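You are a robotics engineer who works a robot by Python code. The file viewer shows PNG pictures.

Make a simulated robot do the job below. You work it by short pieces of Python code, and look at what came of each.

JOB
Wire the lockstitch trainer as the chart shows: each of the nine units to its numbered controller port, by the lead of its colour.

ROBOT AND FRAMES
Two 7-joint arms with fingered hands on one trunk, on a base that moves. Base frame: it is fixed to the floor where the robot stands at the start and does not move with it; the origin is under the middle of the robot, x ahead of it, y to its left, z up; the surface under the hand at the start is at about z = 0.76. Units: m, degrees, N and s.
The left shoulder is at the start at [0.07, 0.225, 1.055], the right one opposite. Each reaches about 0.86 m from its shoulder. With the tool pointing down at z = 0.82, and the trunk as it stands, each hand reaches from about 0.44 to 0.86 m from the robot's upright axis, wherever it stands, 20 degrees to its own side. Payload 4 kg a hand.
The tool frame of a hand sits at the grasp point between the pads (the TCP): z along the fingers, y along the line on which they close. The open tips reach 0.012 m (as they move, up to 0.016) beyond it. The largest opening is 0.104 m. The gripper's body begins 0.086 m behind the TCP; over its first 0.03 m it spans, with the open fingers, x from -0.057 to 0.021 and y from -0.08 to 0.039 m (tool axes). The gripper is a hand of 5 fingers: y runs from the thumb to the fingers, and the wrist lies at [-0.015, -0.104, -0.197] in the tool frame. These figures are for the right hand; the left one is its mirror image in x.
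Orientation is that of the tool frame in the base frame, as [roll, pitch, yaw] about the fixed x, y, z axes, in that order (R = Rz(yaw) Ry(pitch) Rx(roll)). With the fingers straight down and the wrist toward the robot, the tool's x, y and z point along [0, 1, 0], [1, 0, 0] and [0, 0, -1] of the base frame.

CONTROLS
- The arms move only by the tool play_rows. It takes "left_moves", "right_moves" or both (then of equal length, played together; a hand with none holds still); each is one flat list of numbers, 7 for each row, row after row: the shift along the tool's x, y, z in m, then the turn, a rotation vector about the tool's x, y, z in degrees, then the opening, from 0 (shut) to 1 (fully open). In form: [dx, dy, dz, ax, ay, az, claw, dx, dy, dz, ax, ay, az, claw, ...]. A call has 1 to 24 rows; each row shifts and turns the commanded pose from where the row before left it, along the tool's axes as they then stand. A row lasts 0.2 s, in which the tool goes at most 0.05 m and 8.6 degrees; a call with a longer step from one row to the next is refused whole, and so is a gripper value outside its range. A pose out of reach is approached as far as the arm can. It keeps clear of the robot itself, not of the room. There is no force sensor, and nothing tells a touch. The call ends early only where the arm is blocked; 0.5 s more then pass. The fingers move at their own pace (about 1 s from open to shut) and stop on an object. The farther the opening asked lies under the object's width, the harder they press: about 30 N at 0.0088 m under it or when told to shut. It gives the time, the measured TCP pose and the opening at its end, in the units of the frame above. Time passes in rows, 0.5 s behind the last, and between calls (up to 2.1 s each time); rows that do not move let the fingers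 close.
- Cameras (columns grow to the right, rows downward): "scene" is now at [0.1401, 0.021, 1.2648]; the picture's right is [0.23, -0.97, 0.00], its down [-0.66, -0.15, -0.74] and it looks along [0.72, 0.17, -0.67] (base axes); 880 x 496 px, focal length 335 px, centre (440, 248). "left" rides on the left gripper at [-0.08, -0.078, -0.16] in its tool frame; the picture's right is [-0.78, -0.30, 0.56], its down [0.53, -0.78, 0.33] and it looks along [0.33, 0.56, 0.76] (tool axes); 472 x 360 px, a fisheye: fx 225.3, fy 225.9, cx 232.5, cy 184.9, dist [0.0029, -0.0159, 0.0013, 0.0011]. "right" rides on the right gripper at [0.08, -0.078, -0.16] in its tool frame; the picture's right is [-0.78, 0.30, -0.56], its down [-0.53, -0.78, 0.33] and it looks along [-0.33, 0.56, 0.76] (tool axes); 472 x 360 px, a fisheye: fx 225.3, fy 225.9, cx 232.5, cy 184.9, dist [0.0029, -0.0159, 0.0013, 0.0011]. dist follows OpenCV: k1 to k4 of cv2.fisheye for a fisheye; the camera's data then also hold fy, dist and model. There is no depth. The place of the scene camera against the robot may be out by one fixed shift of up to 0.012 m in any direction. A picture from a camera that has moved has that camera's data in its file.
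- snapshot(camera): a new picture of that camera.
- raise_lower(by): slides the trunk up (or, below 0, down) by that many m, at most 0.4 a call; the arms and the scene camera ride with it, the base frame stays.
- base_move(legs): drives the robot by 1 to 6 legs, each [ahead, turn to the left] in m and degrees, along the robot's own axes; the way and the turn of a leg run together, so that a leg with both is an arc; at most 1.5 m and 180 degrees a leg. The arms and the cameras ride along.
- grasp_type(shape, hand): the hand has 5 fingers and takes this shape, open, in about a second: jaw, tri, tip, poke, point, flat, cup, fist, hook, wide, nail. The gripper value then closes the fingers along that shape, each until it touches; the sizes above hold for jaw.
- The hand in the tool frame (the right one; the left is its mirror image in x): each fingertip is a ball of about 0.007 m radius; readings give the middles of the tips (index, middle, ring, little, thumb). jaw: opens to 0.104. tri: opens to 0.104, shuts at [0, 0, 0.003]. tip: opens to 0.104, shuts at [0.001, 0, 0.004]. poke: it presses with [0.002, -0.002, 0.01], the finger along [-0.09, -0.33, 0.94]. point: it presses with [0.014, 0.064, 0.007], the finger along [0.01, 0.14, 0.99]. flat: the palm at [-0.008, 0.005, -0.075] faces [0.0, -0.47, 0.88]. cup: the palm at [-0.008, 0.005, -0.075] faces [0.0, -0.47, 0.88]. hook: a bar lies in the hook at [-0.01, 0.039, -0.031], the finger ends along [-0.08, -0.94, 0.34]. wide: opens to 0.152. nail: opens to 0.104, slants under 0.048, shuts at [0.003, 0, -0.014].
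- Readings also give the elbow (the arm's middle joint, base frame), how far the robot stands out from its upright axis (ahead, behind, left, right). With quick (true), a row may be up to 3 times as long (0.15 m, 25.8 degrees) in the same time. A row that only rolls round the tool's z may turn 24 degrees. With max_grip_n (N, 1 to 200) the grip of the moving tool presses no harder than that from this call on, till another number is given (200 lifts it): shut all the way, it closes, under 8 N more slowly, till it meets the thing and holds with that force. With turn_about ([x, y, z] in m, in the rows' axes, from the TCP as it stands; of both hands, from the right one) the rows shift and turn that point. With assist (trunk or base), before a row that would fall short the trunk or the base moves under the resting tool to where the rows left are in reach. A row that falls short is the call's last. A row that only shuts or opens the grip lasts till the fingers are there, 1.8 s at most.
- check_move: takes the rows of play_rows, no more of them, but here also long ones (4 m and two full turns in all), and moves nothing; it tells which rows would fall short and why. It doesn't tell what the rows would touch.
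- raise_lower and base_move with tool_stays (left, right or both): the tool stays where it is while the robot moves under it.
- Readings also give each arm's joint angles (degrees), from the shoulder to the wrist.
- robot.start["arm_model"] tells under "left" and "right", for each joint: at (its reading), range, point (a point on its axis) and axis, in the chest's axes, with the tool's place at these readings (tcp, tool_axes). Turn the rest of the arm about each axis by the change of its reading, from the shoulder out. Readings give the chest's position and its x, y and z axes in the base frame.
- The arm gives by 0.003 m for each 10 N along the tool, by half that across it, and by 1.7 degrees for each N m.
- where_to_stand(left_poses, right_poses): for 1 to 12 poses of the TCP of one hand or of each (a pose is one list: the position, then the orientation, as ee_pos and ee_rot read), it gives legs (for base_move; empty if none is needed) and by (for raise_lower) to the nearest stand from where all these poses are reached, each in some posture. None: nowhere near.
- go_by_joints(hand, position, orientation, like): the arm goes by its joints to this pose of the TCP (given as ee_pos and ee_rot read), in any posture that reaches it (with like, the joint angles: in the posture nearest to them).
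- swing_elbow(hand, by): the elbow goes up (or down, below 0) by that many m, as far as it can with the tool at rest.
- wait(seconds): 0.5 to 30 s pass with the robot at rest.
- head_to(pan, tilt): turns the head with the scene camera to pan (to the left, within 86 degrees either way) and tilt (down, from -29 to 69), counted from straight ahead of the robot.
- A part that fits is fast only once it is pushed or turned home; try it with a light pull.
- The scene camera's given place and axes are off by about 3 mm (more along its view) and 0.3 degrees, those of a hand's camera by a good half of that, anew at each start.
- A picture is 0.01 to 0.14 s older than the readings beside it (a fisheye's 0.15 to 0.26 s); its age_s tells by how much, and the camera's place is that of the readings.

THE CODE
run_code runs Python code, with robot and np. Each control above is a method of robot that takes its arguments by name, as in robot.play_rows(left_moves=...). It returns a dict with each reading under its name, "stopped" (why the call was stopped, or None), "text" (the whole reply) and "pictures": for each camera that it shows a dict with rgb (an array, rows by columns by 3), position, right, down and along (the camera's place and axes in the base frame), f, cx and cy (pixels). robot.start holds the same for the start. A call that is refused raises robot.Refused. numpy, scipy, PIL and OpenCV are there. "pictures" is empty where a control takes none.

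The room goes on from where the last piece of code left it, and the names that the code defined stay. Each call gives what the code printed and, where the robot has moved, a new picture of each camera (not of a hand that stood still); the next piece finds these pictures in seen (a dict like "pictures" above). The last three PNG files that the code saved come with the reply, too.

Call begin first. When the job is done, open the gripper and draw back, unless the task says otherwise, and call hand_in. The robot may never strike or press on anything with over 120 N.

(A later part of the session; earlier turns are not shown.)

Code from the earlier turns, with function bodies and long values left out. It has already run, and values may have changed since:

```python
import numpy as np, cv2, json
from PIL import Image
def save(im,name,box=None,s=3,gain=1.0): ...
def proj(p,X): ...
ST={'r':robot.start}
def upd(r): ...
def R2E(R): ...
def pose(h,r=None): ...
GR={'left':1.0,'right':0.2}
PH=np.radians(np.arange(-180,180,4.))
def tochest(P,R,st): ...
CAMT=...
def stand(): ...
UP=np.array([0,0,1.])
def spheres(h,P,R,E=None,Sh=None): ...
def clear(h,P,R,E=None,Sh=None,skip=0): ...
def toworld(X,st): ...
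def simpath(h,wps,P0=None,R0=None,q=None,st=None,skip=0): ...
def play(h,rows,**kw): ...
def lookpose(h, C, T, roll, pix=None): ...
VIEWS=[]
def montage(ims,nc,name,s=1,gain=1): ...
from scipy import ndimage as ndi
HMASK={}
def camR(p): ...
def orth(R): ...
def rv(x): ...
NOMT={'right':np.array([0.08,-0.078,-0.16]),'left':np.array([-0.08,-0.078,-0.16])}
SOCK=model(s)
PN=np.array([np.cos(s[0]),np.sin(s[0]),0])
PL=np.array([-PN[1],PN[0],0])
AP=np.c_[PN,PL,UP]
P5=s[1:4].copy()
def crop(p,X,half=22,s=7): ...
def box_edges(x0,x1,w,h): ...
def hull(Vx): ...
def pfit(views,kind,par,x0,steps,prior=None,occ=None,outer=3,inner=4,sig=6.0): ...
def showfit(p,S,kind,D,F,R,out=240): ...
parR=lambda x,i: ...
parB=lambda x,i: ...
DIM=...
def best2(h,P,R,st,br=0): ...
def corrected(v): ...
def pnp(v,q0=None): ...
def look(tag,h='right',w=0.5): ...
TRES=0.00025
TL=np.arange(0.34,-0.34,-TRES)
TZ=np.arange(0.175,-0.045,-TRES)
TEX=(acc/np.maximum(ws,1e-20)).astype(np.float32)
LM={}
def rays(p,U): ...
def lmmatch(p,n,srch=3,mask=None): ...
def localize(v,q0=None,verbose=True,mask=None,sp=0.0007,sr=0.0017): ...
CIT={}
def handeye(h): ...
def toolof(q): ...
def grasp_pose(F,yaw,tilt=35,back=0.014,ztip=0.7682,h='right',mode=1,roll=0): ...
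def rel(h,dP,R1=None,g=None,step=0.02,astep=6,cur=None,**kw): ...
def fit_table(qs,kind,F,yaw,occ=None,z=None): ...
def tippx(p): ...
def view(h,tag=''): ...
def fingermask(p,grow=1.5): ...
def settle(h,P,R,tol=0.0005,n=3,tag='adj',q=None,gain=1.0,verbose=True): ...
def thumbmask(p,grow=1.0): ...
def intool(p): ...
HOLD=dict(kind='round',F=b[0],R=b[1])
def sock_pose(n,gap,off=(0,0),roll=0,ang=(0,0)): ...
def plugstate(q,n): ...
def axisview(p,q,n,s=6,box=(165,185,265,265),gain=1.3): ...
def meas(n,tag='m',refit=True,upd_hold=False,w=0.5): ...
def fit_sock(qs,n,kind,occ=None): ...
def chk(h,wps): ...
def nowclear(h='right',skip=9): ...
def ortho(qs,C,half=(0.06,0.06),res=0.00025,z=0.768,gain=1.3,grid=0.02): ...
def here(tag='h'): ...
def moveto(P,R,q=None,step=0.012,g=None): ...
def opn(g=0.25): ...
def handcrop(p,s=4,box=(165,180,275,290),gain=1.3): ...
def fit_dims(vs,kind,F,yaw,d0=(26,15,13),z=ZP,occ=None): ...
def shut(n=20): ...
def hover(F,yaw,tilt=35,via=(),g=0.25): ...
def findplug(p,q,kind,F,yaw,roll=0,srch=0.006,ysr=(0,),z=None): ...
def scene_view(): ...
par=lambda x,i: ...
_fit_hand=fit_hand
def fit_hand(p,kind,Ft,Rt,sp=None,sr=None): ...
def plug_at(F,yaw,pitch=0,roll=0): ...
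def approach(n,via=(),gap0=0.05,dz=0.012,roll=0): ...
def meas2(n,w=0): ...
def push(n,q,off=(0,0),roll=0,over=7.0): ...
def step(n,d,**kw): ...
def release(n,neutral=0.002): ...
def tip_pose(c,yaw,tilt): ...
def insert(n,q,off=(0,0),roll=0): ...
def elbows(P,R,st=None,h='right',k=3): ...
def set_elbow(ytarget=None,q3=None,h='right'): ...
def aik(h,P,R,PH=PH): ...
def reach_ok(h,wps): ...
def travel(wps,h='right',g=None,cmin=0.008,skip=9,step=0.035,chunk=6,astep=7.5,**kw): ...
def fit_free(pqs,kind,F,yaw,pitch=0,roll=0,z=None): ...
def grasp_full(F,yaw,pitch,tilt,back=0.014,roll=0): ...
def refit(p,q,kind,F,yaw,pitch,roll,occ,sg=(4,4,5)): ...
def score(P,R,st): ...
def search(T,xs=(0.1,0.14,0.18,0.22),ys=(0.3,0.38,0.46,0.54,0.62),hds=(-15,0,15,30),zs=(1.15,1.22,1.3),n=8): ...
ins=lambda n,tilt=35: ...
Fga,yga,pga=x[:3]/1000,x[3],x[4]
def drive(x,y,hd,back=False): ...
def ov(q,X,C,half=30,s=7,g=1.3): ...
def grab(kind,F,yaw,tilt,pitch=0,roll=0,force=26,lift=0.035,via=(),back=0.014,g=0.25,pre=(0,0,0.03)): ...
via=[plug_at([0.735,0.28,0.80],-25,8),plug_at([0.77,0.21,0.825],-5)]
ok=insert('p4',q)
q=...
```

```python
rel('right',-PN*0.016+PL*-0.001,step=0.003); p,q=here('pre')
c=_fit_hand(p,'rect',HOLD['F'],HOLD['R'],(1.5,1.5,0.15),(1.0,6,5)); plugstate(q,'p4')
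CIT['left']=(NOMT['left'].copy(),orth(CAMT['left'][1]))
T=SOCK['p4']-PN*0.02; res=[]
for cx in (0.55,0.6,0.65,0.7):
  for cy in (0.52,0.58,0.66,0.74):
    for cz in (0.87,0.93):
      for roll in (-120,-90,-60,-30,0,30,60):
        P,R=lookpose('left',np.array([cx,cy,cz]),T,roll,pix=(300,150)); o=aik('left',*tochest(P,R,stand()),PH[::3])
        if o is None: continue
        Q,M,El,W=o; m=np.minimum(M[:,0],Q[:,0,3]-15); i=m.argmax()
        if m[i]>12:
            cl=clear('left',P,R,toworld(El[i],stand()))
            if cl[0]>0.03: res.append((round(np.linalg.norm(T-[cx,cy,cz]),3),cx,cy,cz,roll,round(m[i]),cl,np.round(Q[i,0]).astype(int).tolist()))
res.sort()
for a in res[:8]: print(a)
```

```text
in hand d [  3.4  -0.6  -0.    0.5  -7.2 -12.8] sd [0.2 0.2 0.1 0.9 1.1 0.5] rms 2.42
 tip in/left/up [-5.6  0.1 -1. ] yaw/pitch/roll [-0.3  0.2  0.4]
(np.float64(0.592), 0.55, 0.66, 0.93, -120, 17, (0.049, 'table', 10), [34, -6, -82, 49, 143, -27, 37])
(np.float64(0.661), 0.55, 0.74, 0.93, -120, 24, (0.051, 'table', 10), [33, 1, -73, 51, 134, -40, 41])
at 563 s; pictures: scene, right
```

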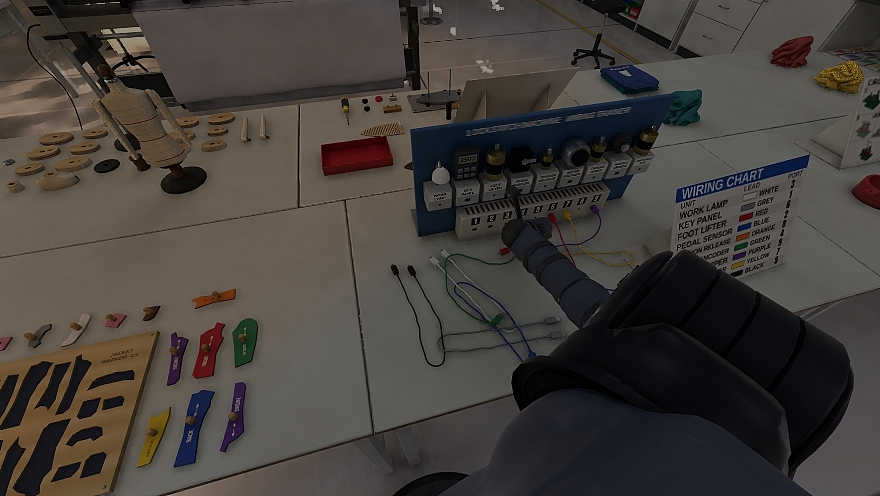

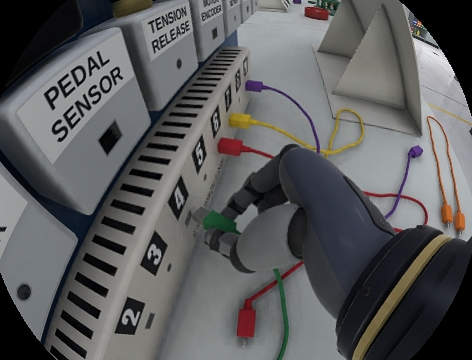

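```python
print(p['tips'][0],p['tips'][4],p['w'])
pv=[v for v in VIEWS if v['tag']=='m'][-1]
montage([axisview(pv,pv['loc'],'p4',7,(170,185,260,265)),axisview(p,q,'p4',7,(170,185,260,265))],2,'a.png')
```

```text
[0.001, 0.011, 0.0039] [0.0059, -0.0101, 0.0037] 0.0084
at 563 s; pictures: a.png
```

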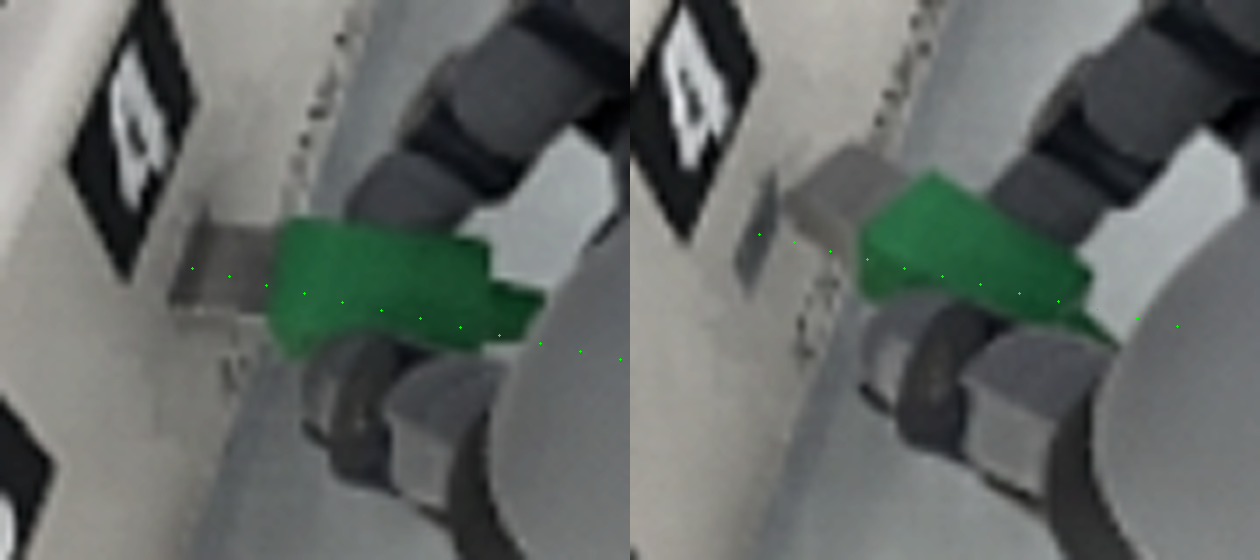

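```python
ims=[]
rel('right',-PN*0.012,step=0.004)
for f in (16,10):
    play('right',[[0,0,0,0,0,0,0.0]]*2,max_grip_n=f); p,q=here('pre'); print(f,p['tips'][0],p['tips'][4],p['w']); ims.append(axisview(p,q,'p4',6,(170,185,260,265)))
montage(ims,2,'a.png')
```

```text
16 [0.0029, 0.0108, 0.004] [-0.0001, -0.013, 0.0033] 0.0086
10 [0.0017, 0.0107, 0.0036] [0.0023, -0.0136, 0.0046] 0.0088
at 567 s; pictures: scene, right, a.png
```

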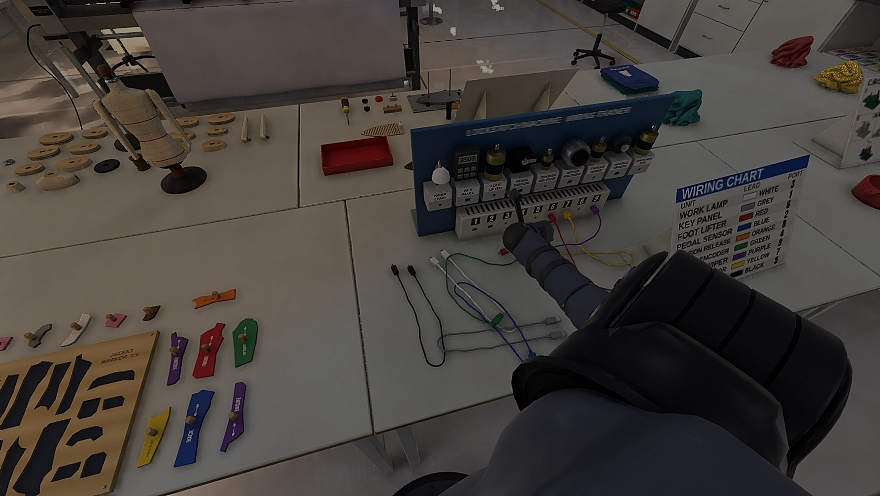

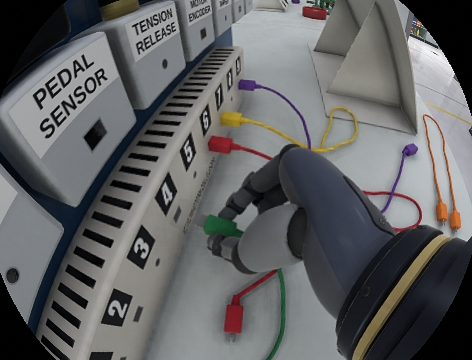

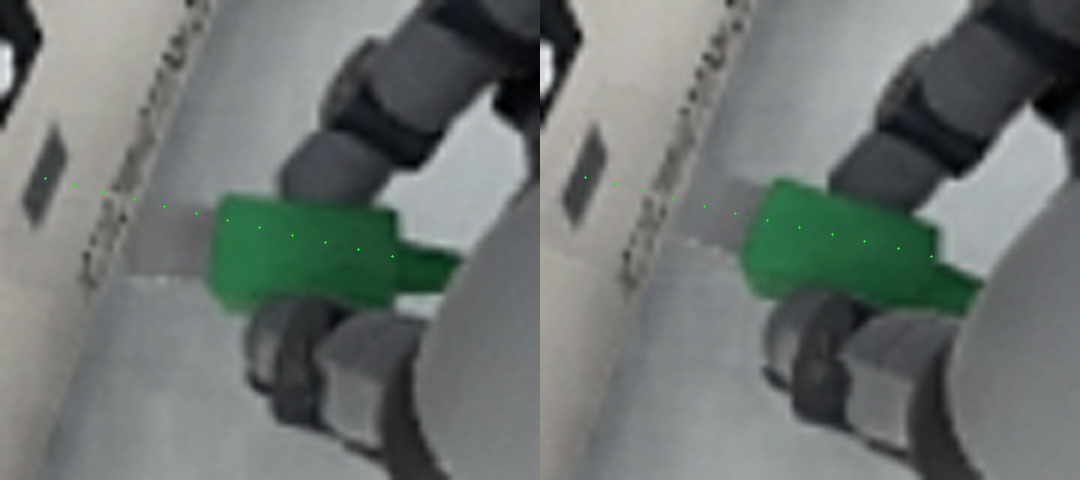

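```python
def yawnow(p):
    kind=HOLD['kind']; qt=intool(p); Ft,Rt=HOLD['F'],HOLD['R']; piv=np.array([-0.014,0,0.002])
    def par(x,i):
        R=Rt@rv(np.radians([0,0,x[2]])); return DIM[kind],Ft+Rt@(piv+np.r_[x[:2],0]/1000)-R@piv,R
    x,sd,rms,Ss=pfit([qt],kind,par,np.zeros(3),[.2,.2,.6],prior=lambda x:x/[3,2,8],occ=[thumbmask(p)],outer=3); return np.round(x,1)
for f in (10,18):
    play('right',[[0,0,0,0,0,0,0.0]],max_grip_n=f); out=[]
    for k in range(6):
        p=look('w'); out.append(yawnow(p).tolist())
    print(f,out,p['tips'][0],p['tips'][4])
```

```text
10 [[1.1, 1.2, -6.2], [1.0, 1.2, -5.8], [0.7, 1.3, -4.8], [0.7, 1.4, -5.1], [0.7, 1.3, -4.9], [0.8, 1.3, -4.7]] [0.0017, 0.0107, 0.0036] [0.0012, -0.0133, 0.0036]
18 [[-0.5, 1.4, 5.3], [0.2, 1.2, 1.8], [1.5, 0.0, -6.5], [1.5, -0.0, -6.1], [1.2, 0.6, -6.0], [0.3, 1.6, -2.0]] [0.0013, 0.0104, 0.0046] [-0.0016, -0.0132, 0.0027]
at 574 s; pictures: scene
```

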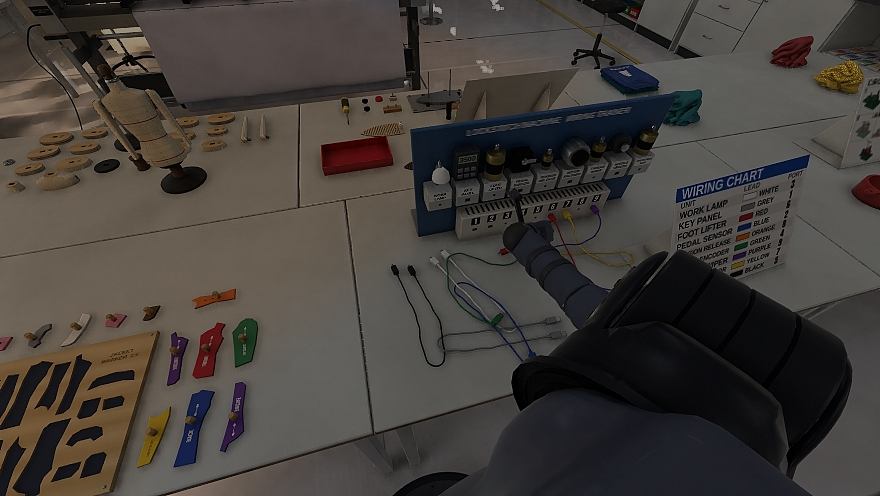

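```python
def insert(n,q,off=(0,0),roll=0,f0=10,f1=22):
    NL=DIM[HOLD['kind']][3]
    q=settle('right',*sock_pose(n,0.005,off,roll),q=q,tol=0.001,n=2,verbose=False,gain=0.9)
    c=fit_hand(VIEWS[-1],HOLD['kind'],HOLD['F'],HOLD['R']); HOLD.update(F=c[0],R=c[1])
    q=settle('right',*sock_pose(n,0.0035,off,roll),q=q,tol=0.0007,n=3,verbose=False,gain=0.9); e,a=plugstate(q,n); c=e[0]; ims=[axisview(VIEWS[-1],q,n,3)]; last=c; ok=False; e0=e; log=[]; hard=False
    for k in range(18):
        st=2.5 if not hard else (3.5 if last<NL-2 else 2.2)
        cor=np.clip((np.array(off)*1000-e0[1:])*0.6,-0.8,0.8)
        rel('right',AP@np.r_[st,cor]/1000,step=0.0015,max_grip_n=f1 if hard else f0); c+=st
        p,q,e0,e1,x,rms=meas2(n); ims.append(axisview(p,q,n,3)); log.append('%.0f:%.1f/%.1f(%.1f,%.1f)'%(c,e0[0],e1[0],e0[1],e0[2]))
        if e1[0]>3.0: hard=True
        if not hard and c>7.5: print('BLOCKED at face'); break
        if e1[0]>NL-0.3 and c-e0[0]>5 and e1[0]-last<0.7: ok=True; break
        if c-e0[0]>11 or x[0]<-5: print('STALL'); break
        last=e1[0]
    print(' cmd:hand/plug(left,up)',' '.join(log),'slip',np.round(x,1))
    HOLD['c']=c; d0=e1[0]
    if ok:
        back=c-e0[0]+4.5; rel('right',-PN*back/1000,step=0.002); HOLD['c']-=back
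        p,q,e0,e1,x,rms=meas2(n,0.5); ims.append(axisview(p,q,n,3)); print(' pull: cmd %.1f hand %.1f plug %.1f (was %.1f)'%(HOLD['c'],e0[0],e1[0],d0))
        ok=e1[0]>d0-1.3 and e1[0]>NL-0.8; HOLD['neutral']=(e0[0]-HOLD['c'])/1000
    montage(ims[:1]+ims[1:][-4:],5,'b.png',0.8); return ok
play('right',[[0,0,0,0,0,0,0.0]],max_grip_n=10); upd(robot.wait(seconds=2)); p,q=here('pre')
_fit_hand(p,'rect',HOLD['F'],HOLD['R'],(1.5,1.5,0.15),(1.0,6,5))
c=fit_hand(p,'rect',HOLD['F'],HOLD['R']); HOLD.update(F=c[0],R=c[1])
ok=insert('p4',q); print(ok)
if ok: p,q=release('p4',HOLD['neutral'])
```

```text
in hand d [ 1.3  0.8  0.   0.5  6.2 -5.1] sd [0.1 0.1 0.1 0.9 1.3 0.7] rms 2.14
 in hand d [ 1.2  0.7 -0.   0.3  0.3 -2.6] sd [0.1 0.1 0.1 0.6 0.5 0.5] rms 2.18
 in hand d [ 0.2 -0.1 -0.   0.2  0.1 -0.5] sd [0.1 0.1 0.1 0.6 0.6 0.5] rms 2.0
 tip in/left/up [-3.1  0.6  0.1] yaw/pitch/roll [ 0.2 -0.2  0.1]
BLOCKED at face
 cmd:hand/plug(left,up) -1:-1.1/-0.3(0.0,-0.1) 2:0.1/0.7(-0.1,-0.4) 4:2.6/1.6(-0.4,0.1) 7:3.3/1.5(-0.7,-0.2) 9:4.2/2.0(-1.6,0.1) slip [-2.  -0.3  6.2]
False
at 585 s; pictures: scene, right, b.png
```

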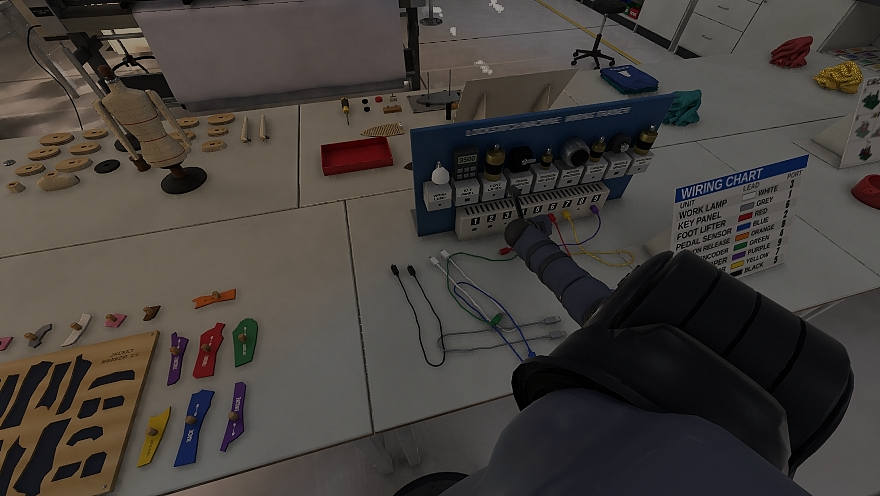

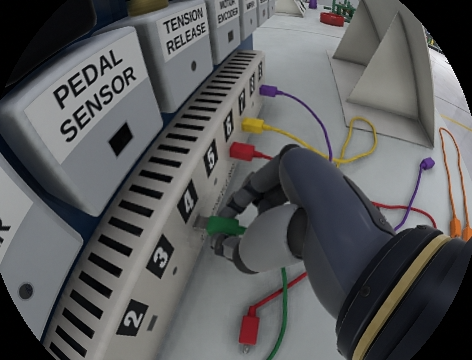

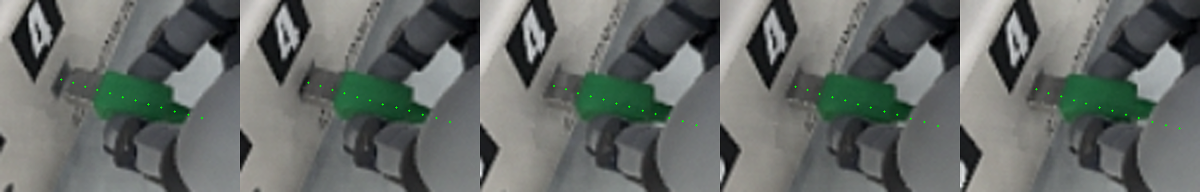

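```python
rel('right',-PN*0.02,step=0.004); p,q=here('pre'); _fit_hand(p,'rect',HOLD['F'],HOLD['R'],(1.5,1.5,0.15),(1.0,6,5))
def inspect():
    p,q=here('insp'); qs_=scene_view(); Pl,Rl=toolof(q); Ft,Rt=HOLD['F'],HOLD['R']; kind=HOLD['kind']; piv=np.array([-0.014,0,0.002])
    def pt(x):
        R=Rt@rv(np.radians(x[3:])); return Ft+Rt@(piv+x[:3]/1000)-R@piv,R
    def par(x,i):
        F,R=pt(x); return DIM[kind],Pl+Rl@F,Rl@R
    print(' to scene cam in plug frame',np.round((Rl@Rt).T@(qs_['position']-Pl),2))
    x,sd,rms,Ss=pfit([q,qs_],kind,par,np.zeros(6),[.3,.3,.3,1,1,1],occ=[thumbmask(p),np.zeros((496,880),bool)],prior=lambda x:x/[2,2,1.0,2,6,5],outer=4); print(' two-view',np.round(x,1),np.round(sd,1),rms)
    Image.fromarray(np.hstack([showfit(v,S,kind,*par(x,0),out=300) for v,S in zip([q,qs_],Ss)])).save('a.png'); return pt(x)
w=[plug_at([0.76,0.22,0.85],15),plug_at([0.66,0.32,0.93],70),plug_at([0.60,0.42,1.0],115,-15)]
print(simpath('right',w,skip=0)); travel(w,step=0.025); upd(robot.head_to(pan=-42,tilt=50)); H2=inspect()
```

```text
in hand d [ 0.9 -1.1 -0.   0.9 -0.2 -3.8] sd [0.2 0.2 0.1 0.9 1.1 0.7] rms 2.06
{'ok': np.False_, 'margin': -23, 'jump': 38, 'clear': (0.054, 'table', 1), 'q': array([-57.,  68.,  29., 105., -33.,  33., 152.])}
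 travel err [ 1.8  0.7 -0.8] q [-41, 54, 28, 105, 121, -45, -10] clear (0.116, 'table', 9)
 loc sc n 16 shift [ 0.2  0.6 -0.2] [-0.02  0.02 -0.03] sd [1.86 1.25 1.94] res 0.03
 to scene cam in plug frame [0.4  0.31 0.42]
 two-view [-1.7  0.8  0.4  0.1  1.   0.3] [0.1 0.1 0.3 0.8 0.6 0.3] 2.55
at 595 s; pictures: scene, right, a.png
```

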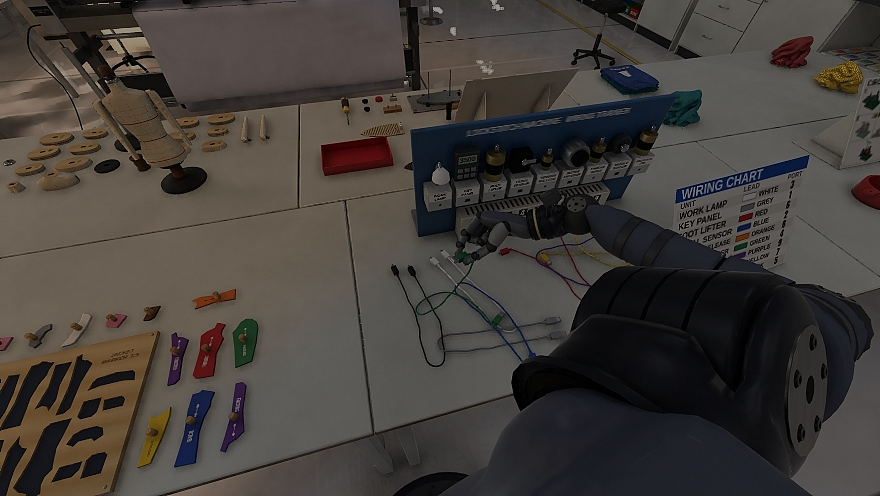

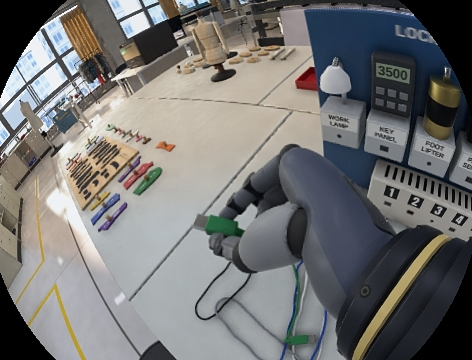

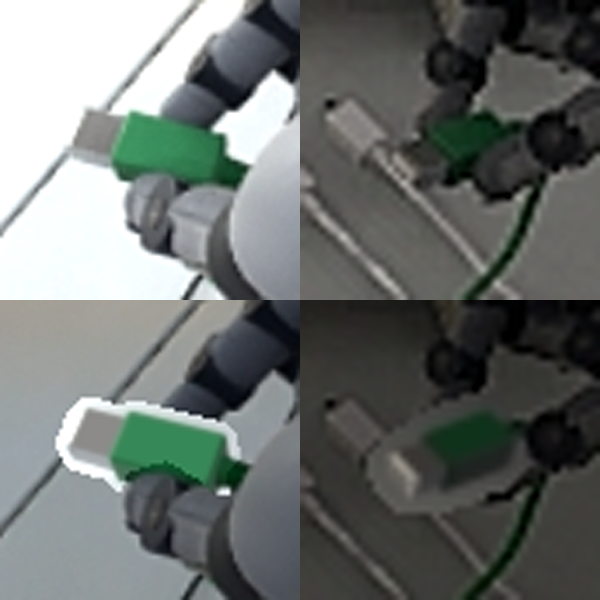

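```python
def handsep(Pl,Rl,El=None,Pr=None,Rr=None,Er=None):
    if Pr is None: Pr,Rr=pose('right'); Er=np.array(ST['r']['right_elbow'])
    A,ra=spheres('left',Pl,Rl,El); B,rb=spheres('right',Pr,Rr,Er)
    return (np.linalg.norm(A[:,None]-B[None],axis=-1)-ra[:,None]-rb[None]).min()
Pr,Rr=pose('right'); T=Pr+Rr@HOLD['F']; res=[]
for az in (130,150,170):
  for el in (-5,10):
    for roll in range(-180,180,30):
        C=T+0.16*np.array([np.cos(np.radians(az))*np.cos(np.radians(el)),np.sin(np.radians(az))*np.cos(np.radians(el)),np.sin(np.radians(el))])
        P,R=lookpose('left',C,T,roll,pix=(340,130)); o=aik('left',*tochest(P,R,stand()),PH[::3])
        if o is None: continue
        Q,M,El,W=o; m=np.minimum(M[:,0],Q[:,0,3]-15); i=m.argmax(); E=toworld(El[i],stand())
        if m[i]>15:
            cl=clear('left',P,R,E); hs=handsep(P,R,E)
            if cl[0]>0.04 and hs>0.05: res.append((round(m[i]),az,el,roll,np.round(P,2),cl[0],round(hs,3),np.round(Q[i,0]).astype(int).tolist()))
res.sort(key=lambda a:-a[0])
for a in res[:10]: print(a)
print(pose('left')[0],ST['r']['left_joint angles'])
```

```text
(19, 150, 10, 30, array([0.65, 0.52, 0.98]), 0.162, np.float64(0.092), [47, -4, -92, 75, -45, -33, 96])
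(18, 130, -5, 120, array([0.61, 0.44, 1.11]), 0.193, np.float64(0.078), [50, -5, -90, 79, -134, -20, 94])
(18, 150, -5, 60, array([0.65, 0.52, 1.04]), 0.164, np.float64(0.094), [46, -5, -93, 75, -81, -38, 99])
(18, 150, -5, 90, array([0.63, 0.49, 1.09]), 0.178, np.float64(0.091), [40, -5, -86, 82, -85, -29, 62])
(18, 150, 10, 60, array([0.66, 0.51, 1.04]), 0.151, np.float64(0.085), [50, -5, -90, 80, -43, -32, 64])
(17, 130, -5, 90, array([0.65, 0.47, 1.09]), 0.156, np.float64(0.08), [50, -6, -87, 70, -137, -24, 128])
(17, 130, -5, 150, array([0.57, 0.4 , 1.11]), 0.196, np.float64(0.054), [48, -6, -94, 83, -131, -16, 59])
(17, 150, 10, 0, array([0.63, 0.5 , 0.93]), 0.146, np.float64(0.092), [38, -6, -86, 71, -45, -28, 115])
(16, 130, 10, -120, array([0.51, 0.36, 0.96]), 0.14, np.float64(0.069), [37, -7, -93, 77, 40, -13, 149])
(16, 130, 10, -90, array([0.53, 0.39, 0.91]), 0.099, np.float64(0.085), [35, -7, -91, 68, 42, -10, 115])
[0.0965 1.1781 1.3247] [69.5, 108.2, -37.5, 100.0, 104.6, -84.1, -1.4]
at 595 s; pictures: none, as the robot has not moved
```

```python
LPARK=(pose('left'),ST['r']['left_joint angles'])
upd(robot.grasp_type(shape='tip',hand='left')); play('left',[[0,0,0,0,0,0,0.2]]); GR['left']=0.2
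az,el=np.radians(150),np.radians(10); C=T+0.16*np.array([np.cos(az)*np.cos(el),np.sin(az)*np.cos(el),np.sin(el)])
PLk,RLk=lookpose('left',C,T,30,pix=(340,130)); Ppre=PLk+[-0.08,0.2,0.08]
r=upd(robot.go_by_joints(hand='left',position=Ppre.tolist(),orientation=R2E(RLk).tolist(),like=[35,20,-80,100,-45,-33,96])); print(r['left_joint angles'],r['left_elbow'])
travel([(PLk,RLk)],h='left',skip=0,step=0.03)
pl=look('L1','left'); save(pl['rgb'],'a.png',None,2.5)
```

```text
[51.0, 32.0, -80.7, 108.9, -24.6, -24.2, 80.2] [0.1369, 1.0018, 1.1314]
 travel err [ 0.7  2.1 -0.8] q [41, -5, -83, 75, -45, -28, 86] clear (0.163, 'lamp', 0)
at 606 s; pictures: scene, left, a.png
```

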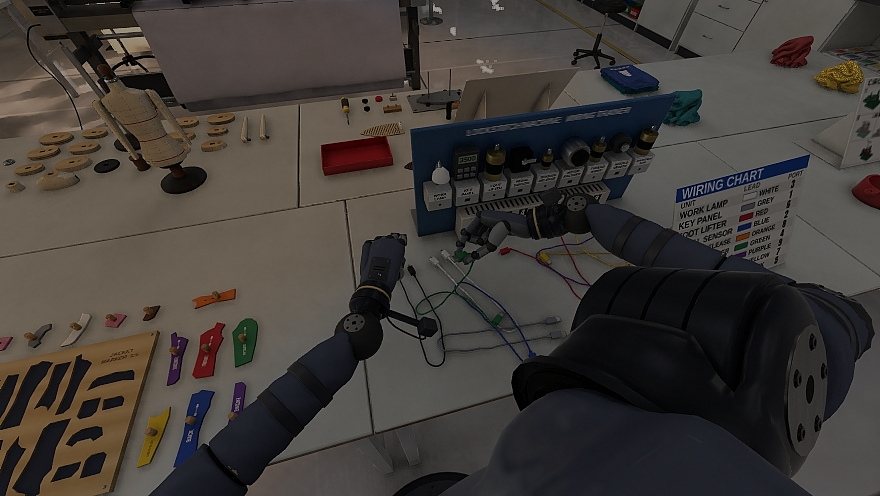

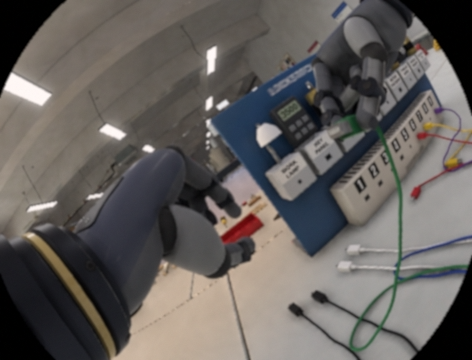

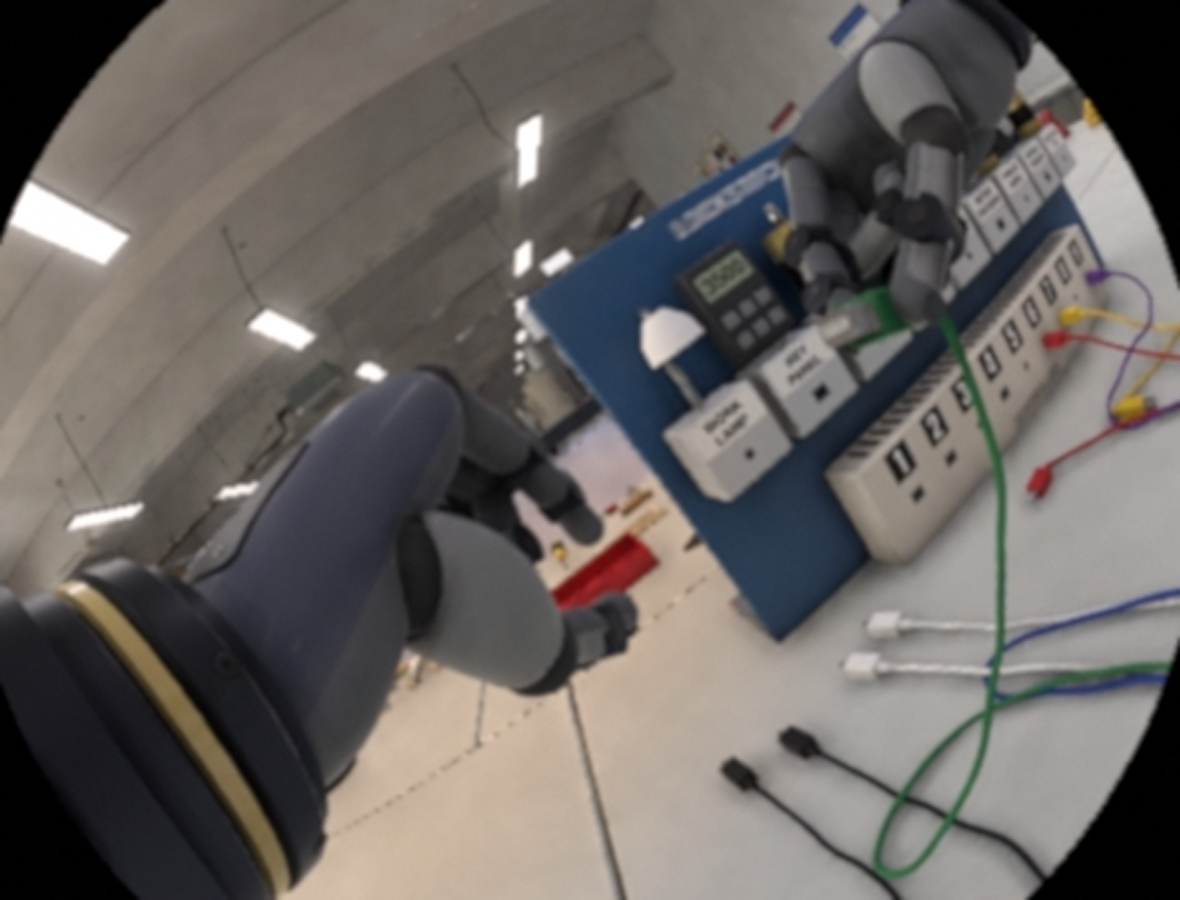

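```python
import inspect as _ins
_lm=lmmatch
src=None
def lmmatch(p,n,srch=3,mask=None):
    if p['cam']=='left':
        p2=dict(p); 
        C,hx,hy=LM[n]; D=C-p['position']; dist=np.linalg.norm(D)
        if dist>0.7: return None
        LMD[0]=0.7
    else: LMD[0]=0.45
    return _lm2(p,n,srch,mask)
LMD=[0.45]
def _lm2(p,n,srch=3,mask=None):
    C,hx,hy=LM[n]; H,W=p['rgb'].shape[:2]; D=C-p['position']; dist=np.linalg.norm(D)
    if D@p['along']<0.2*dist or D@PN<0.12*dist or dist>(LMD[0] if p['cam']!='scene' else 1.2): return None
    cs=proj(p,C+np.array([PL*a*hx+UP*b*hy for a in(-1,1) for b in(-1,1)])); u0=np.floor(cs.min(0)).astype(int)-4; u1=np.ceil(cs.max(0)).astype(int)+5
    if (u1-u0).max()>300: return None
    k=3; xs=u0[0]+(np.arange((u1[0]-u0[0])*k)-1)/k; ys=u0[1]+(np.arange((u1[1]-u0[1])*k)-1)/k
    d=rays(p,np.stack(np.meshgrid(xs,ys),-1)); X=p['position']+d*(((P5-p['position'])@PN)/np.maximum(d@PN,1e-3))[...,None]
    T=cv2.remap(TEX,((TL[0]-(X-P5)@PL)/TRES).astype(np.float32),((TZ[0]-(X-P5)@UP)/TRES).astype(np.float32),cv2.INTER_LINEAR,borderMode=cv2.BORDER_REPLICATE)
    T=cv2.GaussianBlur(T,(0,0),k*(0.4 if p['cam']!='left' else 1.0))[1::k,1::k]; X=X[1::k,1::k]
    m=(np.abs((X-C)@PL)<hx)&(np.abs((X-C)@UP)<hy); yy,xx=np.nonzero(m); n0=len(yy); U=np.c_[xx+u0[0],yy+u0[1]]; t=T[m]
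    ok=(U[:,0]>3)&(U[:,0]<W-4)&(U[:,1]>3)&(U[:,1]<H-4); U=U[ok];t=t[ok]
    ok=(HMASK[p['cam']] if mask is None else mask)[U[:,1],U[:,0]]==0; U=U[ok];t=t[ok]
    if len(t)<max(14,n0*(0.9 if n[0] in 'pu' else 0.4)): return None
    t=t-t.mean()
    if t.std()<6: return None
    t/=np.linalg.norm(t)
    if p.get('gs') is None: p['gs']=ndi.spline_filter(p['rgb'].astype(float).mean(2))
    def ncc(s):
        g=ndi.map_coordinates(p['gs'],[U[:,1]+s[1],U[:,0]+s[0]],order=3,prefilter=False,mode='nearest'); g-=g.mean(); return g/(np.linalg.norm(g)+1e-9)
    ss=[(a,b) for a in range(-srch,srch+1) for b in range(-srch,srch+1)]; s=np.array(ss[int(np.argmax([ncc(a)@t for a in ss]))],float)
    for it in range(4):
        g=ncc(s); J=np.c_[ncc(s+[.2,0])-ncc(s-[.2,0]),ncc(s+[0,.2])-ncc(s-[0,.2])]/0.4; s-=np.clip(np.linalg.lstsq(J,g-t,rcond=None)[0],-.6,.6)
    c=ncc(s)@t
    if c<0.85: return None
    d=rays(p,U.mean(0)[None])[0]; Xc=p['position']+d*((P5-p['position'])@PN)/(d@PN)
    return Xc,U.mean(0)+s,c
ql=localize(pl,sp=0.003,sr=0.005); print(camR(ql).T@ql['dx'][:3]*1000)
p,q=here('insp'); print(q['dx']); Pl,Rl=toolof(q)
def wire(q,kind,F,R,half=22,s=10,gain=1.3):
    im=np.clip(crop(q,F,half,s)*gain,0,255).astype(np.uint8); u0=proj(q,F)-half; D=DIM[kind]/1000; o=R.T@(q['position']-F)
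    for E,col in ((box_edges(-D[0],0,D[1],D[2]),(255,255,0)),(box_edges(0,D[3],D[4],D[5]),(255,0,255))):
        for a,b,ns in E:
            if any((o-a)@n>0 for n in ns):
                u=((proj(q,F+np.array([a,b])@R.T)-u0)*s).round().astype(int); cv2.line(im,tuple(u[0].tolist()),tuple(u[1].tolist()),col,1,cv2.LINE_AA)
    return im
Fw,Rw=Pl+Rl@H2[0],Rl@H2[1]
montage([wire(ql,'rect',Fw,Rw),np.clip(crop(ql,Fw,22,10)*1.3,0,255).astype(np.uint8),wire(q,'rect',Fw,Rw)],3,'a.png')
```

```text
loc L1 n 19 shift [-0.6 -1.  -0.6] [-0.03  0.05  0.02] sd [0.64 0.27 0.45] res 0.04
[ 1.1621 -0.0419 -0.5917]
[ 0.0012  0.0007 -0.0007  0.0027  0.0008  0.0018]
at 606 s; pictures: scene, a.png
```

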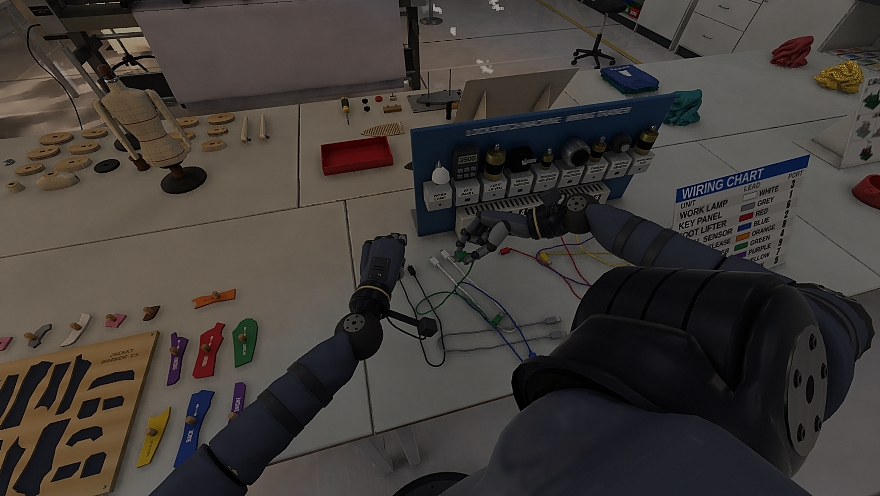

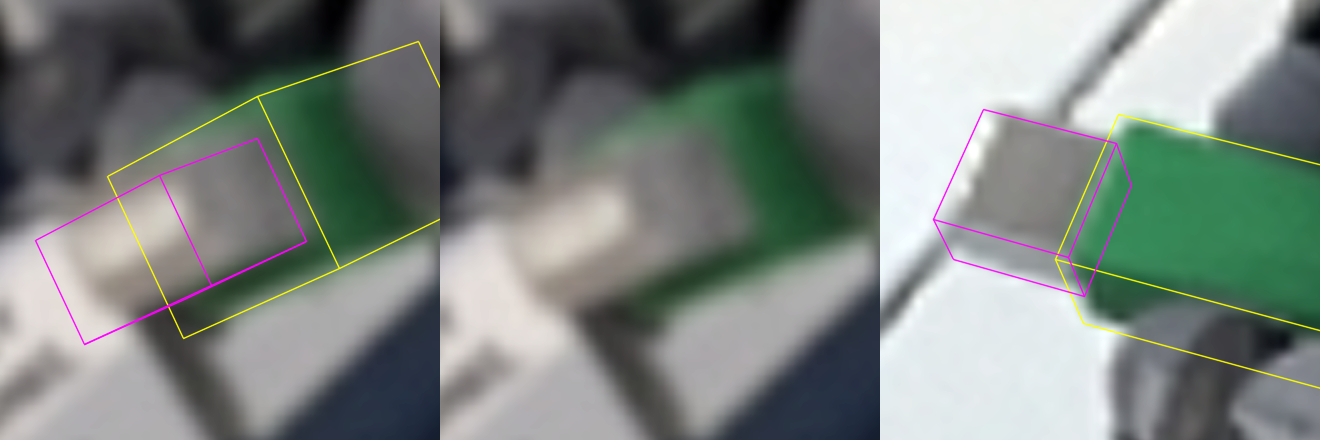

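```python
def tipmask(q,p,r=0.0085):
    """pixels of another camera that the right thumb hides"""
    P,R=toolof(p['loc']); ft=np.array(p['tips']); yy,xx=np.mgrid[:360,:472]; d=rays(q,np.stack([xx,yy],-1).astype(float)); m=np.zeros((360,472),bool)
    for c,rr in ((ft[4],r),(ft[4]+[0,-0.003,-0.008],r+0.001),(ft[4]+[0,-0.007,-0.016],r+0.002)):
        v=P+R@c-q['position']; m|=np.linalg.norm(v-d*(d@v)[...,None],axis=-1)<rr
    return m
def inspect2(Ft=None,Rt=None):
    p,q=here('insp'); pl=look('L','left',0); ql=localize(pl,sp=0.0012,sr=0.003,verbose=False); Pl,Rl=toolof(q); kind=HOLD['kind']; piv=np.array([-0.014,0,0.002])
    if Ft is None: Ft,Rt=HOLD['F'],HOLD['R']
    def pt(x):
        R=Rt@rv(np.radians(x[3:])); return Ft+Rt@(piv+x[:3]/1000)-R@piv,R
    def par(x,i):
        F,R=pt(x); return DIM[kind],Pl+Rl@F,Rl@R
    x,sd,rms,Ss=pfit([q,ql],kind,par,np.zeros(6),[.3,.3,.3,1,1,1],occ=[thumbmask(p),tipmask(ql,p)],prior=lambda x:x/[2,2,2,4,6,5],outer=4); print(' two-view',np.round(x,1),np.round(sd,1),rms)
    F,R=pt(x); nose=lambda F,R:F+R[:,0]*DIM[kind][3]/1000; print(' nose shift in plug axes',np.round(Rt.T@(nose(F,R)-nose(Ft,Rt))*1000,1))
    Image.fromarray(np.hstack([showfit(v,S,kind,*par(x,0),out=220) for v,S in zip([q,ql],Ss)]+[wire(ql,kind,*par(x,0)[1:]),wire(q,kind,*par(x,0)[1:])])).save('a.png'); return F,R
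Pl,Rl=pose('left'); travel([(Pl+[0,0.01,0.0],Rl)],h='left')
travel([plug_at([0.60,0.43,1.055],125,10)],step=0.02)
H3=inspect2()
```

```text
travel err [0.7 0.9 0.3] q [43, -3, -85, 76, -44, -28, 89] clear (0.225, 'table', 12)
 travel err [ 0.5 -0.5  0.1] q [-47, 65, 43, 120, 97, -51, 10] clear (0.147, 'lamp', 9)
 two-view [-2.   1.7  2.9  0.3  8.9 -2.8] [0.1 0.1 0.1 0.4 0.2 0.2] 2.54
 nose shift in plug axes [-2.7  0.4 -1.2]
at 609 s; pictures: scene, right, left, a.png
```

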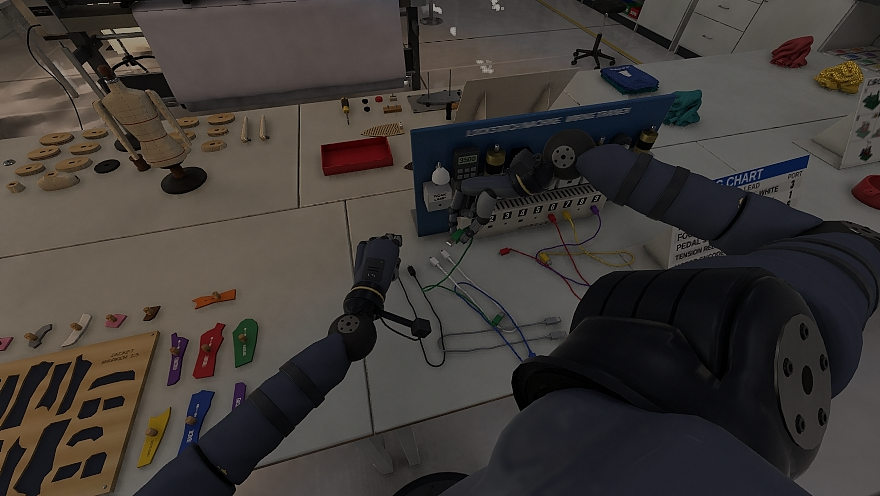

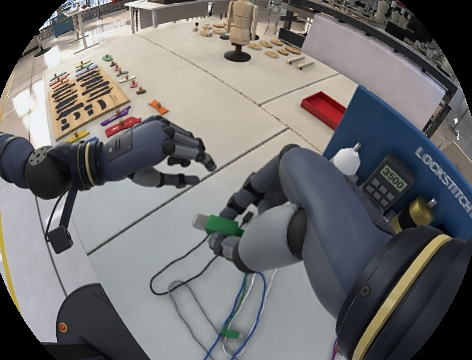

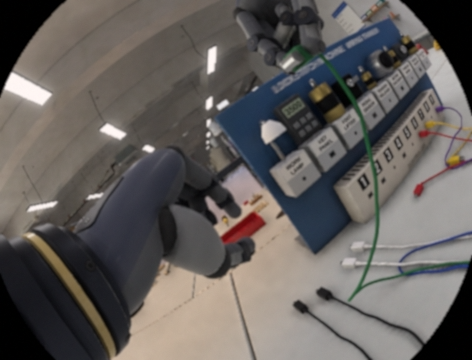

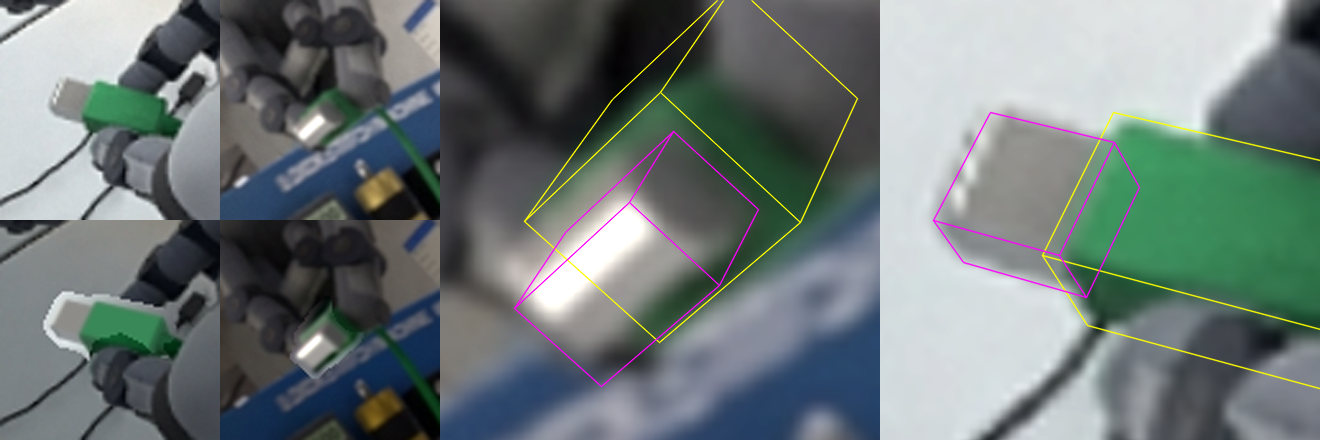

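```python
Pl,Rl=pose('left'); travel([(Pl+[-0.12,0.30,0.12],Rl)],h='left')
def attempt(n,q,off,roll=0,f0=10,f1=22,pitch=0):
    NL=DIM[HOLD['kind']][3]
    q=settle('right',*sock_pose(n,0.0045,off,roll,(0,pitch)),q=q,tol=0.0012,n=2,verbose=False,gain=0.9)
    c=fit_hand(VIEWS[-1],HOLD['kind'],HOLD['F'],HOLD['R']); HOLD.update(F=c[0],R=c[1])
    q=settle('right',*sock_pose(n,0.003,off,roll,(0,pitch)),q=q,tol=0.0006,n=3,verbose=False,gain=0.9); e,a=plugstate(q,n); c=e[0]; ims=[axisview(VIEWS[-1],q,n,3)]; last=c; res='stall'; e0=e; log=[]; hard=False
    for k in range(18):
        st=2.5 if not hard else (3.5 if last<NL-2 else 2.2)
        cor=np.clip((np.array(off)*1000-e0[1:])*0.6,-0.8,0.8)
        rel('right',AP@np.r_[st,cor]/1000,step=0.0015,max_grip_n=f1 if hard else f0); c+=st
        p,q,e0,e1,x,rms=meas2(n); ims.append(axisview(p,q,n,3)); log.append('%.0f:%.1f/%.1f(%.1f,%.1f)'%(c,e0[0],e1[0],e0[1],e0[2]))
        if e1[0]>3.0: hard=True
        if not hard and c>6 and (e1[0]<2.3 or c>9): res='blocked'; break
        if e1[0]>NL-0.3 and c-e0[0]>5 and e1[0]-last<0.7: res='ok'; break
        if c-e0[0]>11 or x[0]<-5: break
        last=e1[0]
    print(' ',res,' '.join(log),'slip',np.round(x,1))
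    HOLD['c']=c; d0=e1[0]
    if res=='ok':
        back=c-e0[0]+4.5; rel('right',-PN*back/1000,step=0.002); HOLD['c']-=back
        p,q,e0,e1,x,rms=meas2(n,0.5); ims.append(axisview(p,q,n,3)); print(' pull: cmd %.1f hand %.1f plug %.1f (was %.1f)'%(HOLD['c'],e0[0],e1[0],d0))
        HOLD['neutral']=(e0[0]-HOLD['c'])/1000
        if not(e1[0]>d0-1.3 and e1[0]>NL-0.8): res='loose'
    montage(ims[:1]+ims[1:][-4:],5,'b.png',0.8); return res
def plugin(n,q,us=(0,1.4,-1.4),roll=0,pitch=0):
    for u in us:
        off=np.array([0.45*u,u] if np.isscalar(u) else u)/1000; print('try',u)
        res=attempt(n,q,off,roll,pitch=pitch)
        if res!='blocked': break
        rel('right',-PN*(HOLD['c']+6)/1000,step=0.003); p,q=here('pre')
    if res=='ok': release(n,HOLD['neutral'])
    print('RESULT',n,res); return res
p,q=approach('p4',[plug_at([0.66,0.32,0.93],70),plug_at([0.76,0.22,0.85],15)],gap0=0.04)
res=plugin('p4',q,us=(-1.4,1.5))
```

```text
travel err [-0.6 -2.2  0.1] q [56, 50, -78, 114, -24, -11, 90] clear (0.298, 'table', 12)
 travel err [-0.6  2.1  1. ] q [6, 17, 37, 68, -31, -45, 110] clear (0.063, 'table', 9)
 in hand d [-1.5 -0.3  0.   0.3  0.2 -0.4] sd [0.1 0.1 0.1 0.6 0.5 0.4] rms 2.25
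 tip in/left/up [-17.5   1.2   0.4] yaw/pitch/roll [-0.3  0.1  0.5]
try -1.4
 in hand d [ 0.1 -0.1  0.   0.2  0.2  0.1] sd [0.1 0.1 0.1 0.6 0.5 0.4] rms 2.27
 tip in/left/up [-2.6 -0.6 -1.2] yaw/pitch/roll [-0.2 -0.   0.1]
  ok -0:-1.4/-0.5(-0.8,-1.7) 2:1.6/1.7(-0.8,-1.9) 5:2.9/2.7(-1.3,-1.7) 7:4.8/4.0(-1.3,-1.2) 11:8.8/9.1(-1.3,-1.0) 14:10.3/9.5(-1.5,-1.4) 18:11.8/9.8(-1.5,-1.6) 21:15.6/14.1(-1.2,-1.2) 24:15.8/14.7(-0.9,-1.2) slip [-1.1 -1.1 -2.9]
 pull: cmd 11.3 hand 13.3 plug 14.3 (was 14.7)
 seated p4 body front in/left/up [ 0.4 -0.  -0.4] ang [-1.9  0.4  2. ] rms 2.18
RESULT p4 ok
at 640 s; pictures: scene, right, left, b.png, a.png
```

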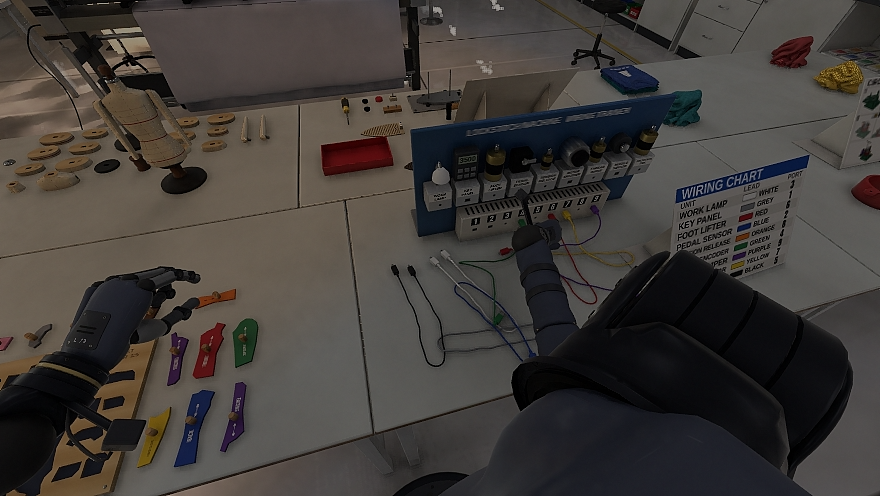

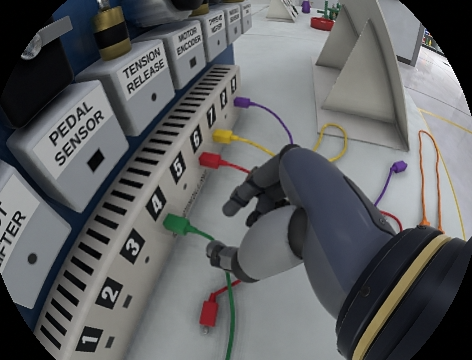

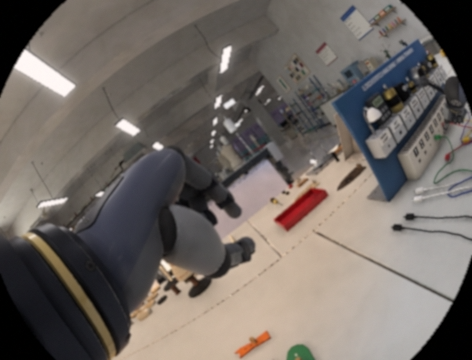

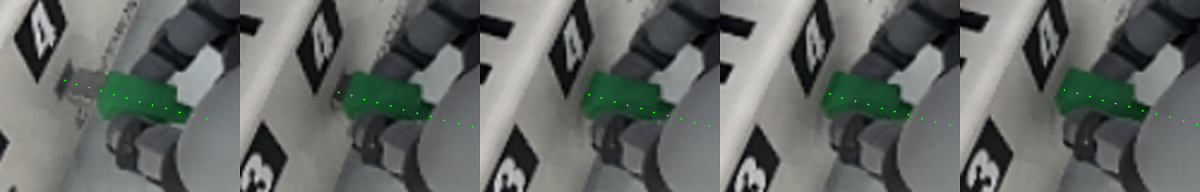

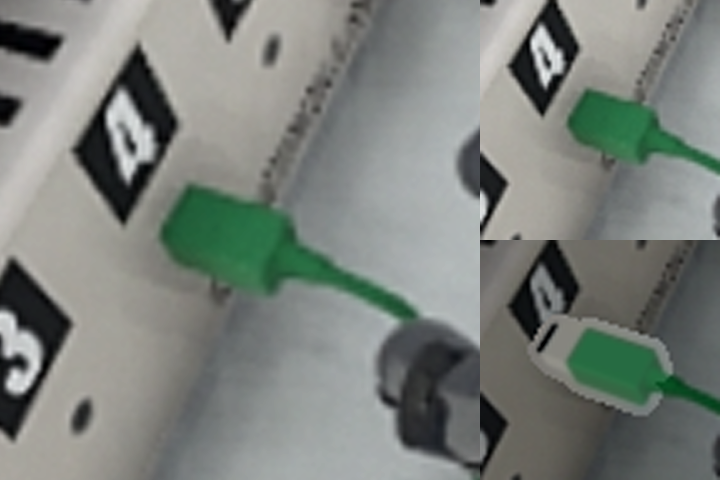

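```python
import inspect
print(stand(), pose('right'))
```

```text
(0.084, 0.5188, np.float64(31.73512210158936), 1.312) (array([0.7863, 0.1601, 0.8375]), array([[ 0.7566,  0.0963,  0.6467],
       [ 0.0862, -0.9952,  0.0473],
       [ 0.6481,  0.0199, -0.7613]]))
at 640 s; pictures: none, as the robot has not moved
```

```python
upd(robot.head_to(pan=-35,tilt=48))
qs=scene_view()
Image.fromarray(cv2.resize(qs['rgb'],None,fx=1.6,fy=1.6,interpolation=cv2.INTER_CUBIC)).save('a.png')
Image.fromarray(ortho([qs],(0.64,0.22),(0.26,0.48),0.0007,grid=0.05,gain=1.1)).save('b.png')
```

```text
 loc sc n 26 shift [-0.9 -0.8 -0.5] [ 0.04 -0.06  0.02] sd [1.29 1.05 1.24] res 0.06
at 641 s; pictures: scene, a.png, b.png
```

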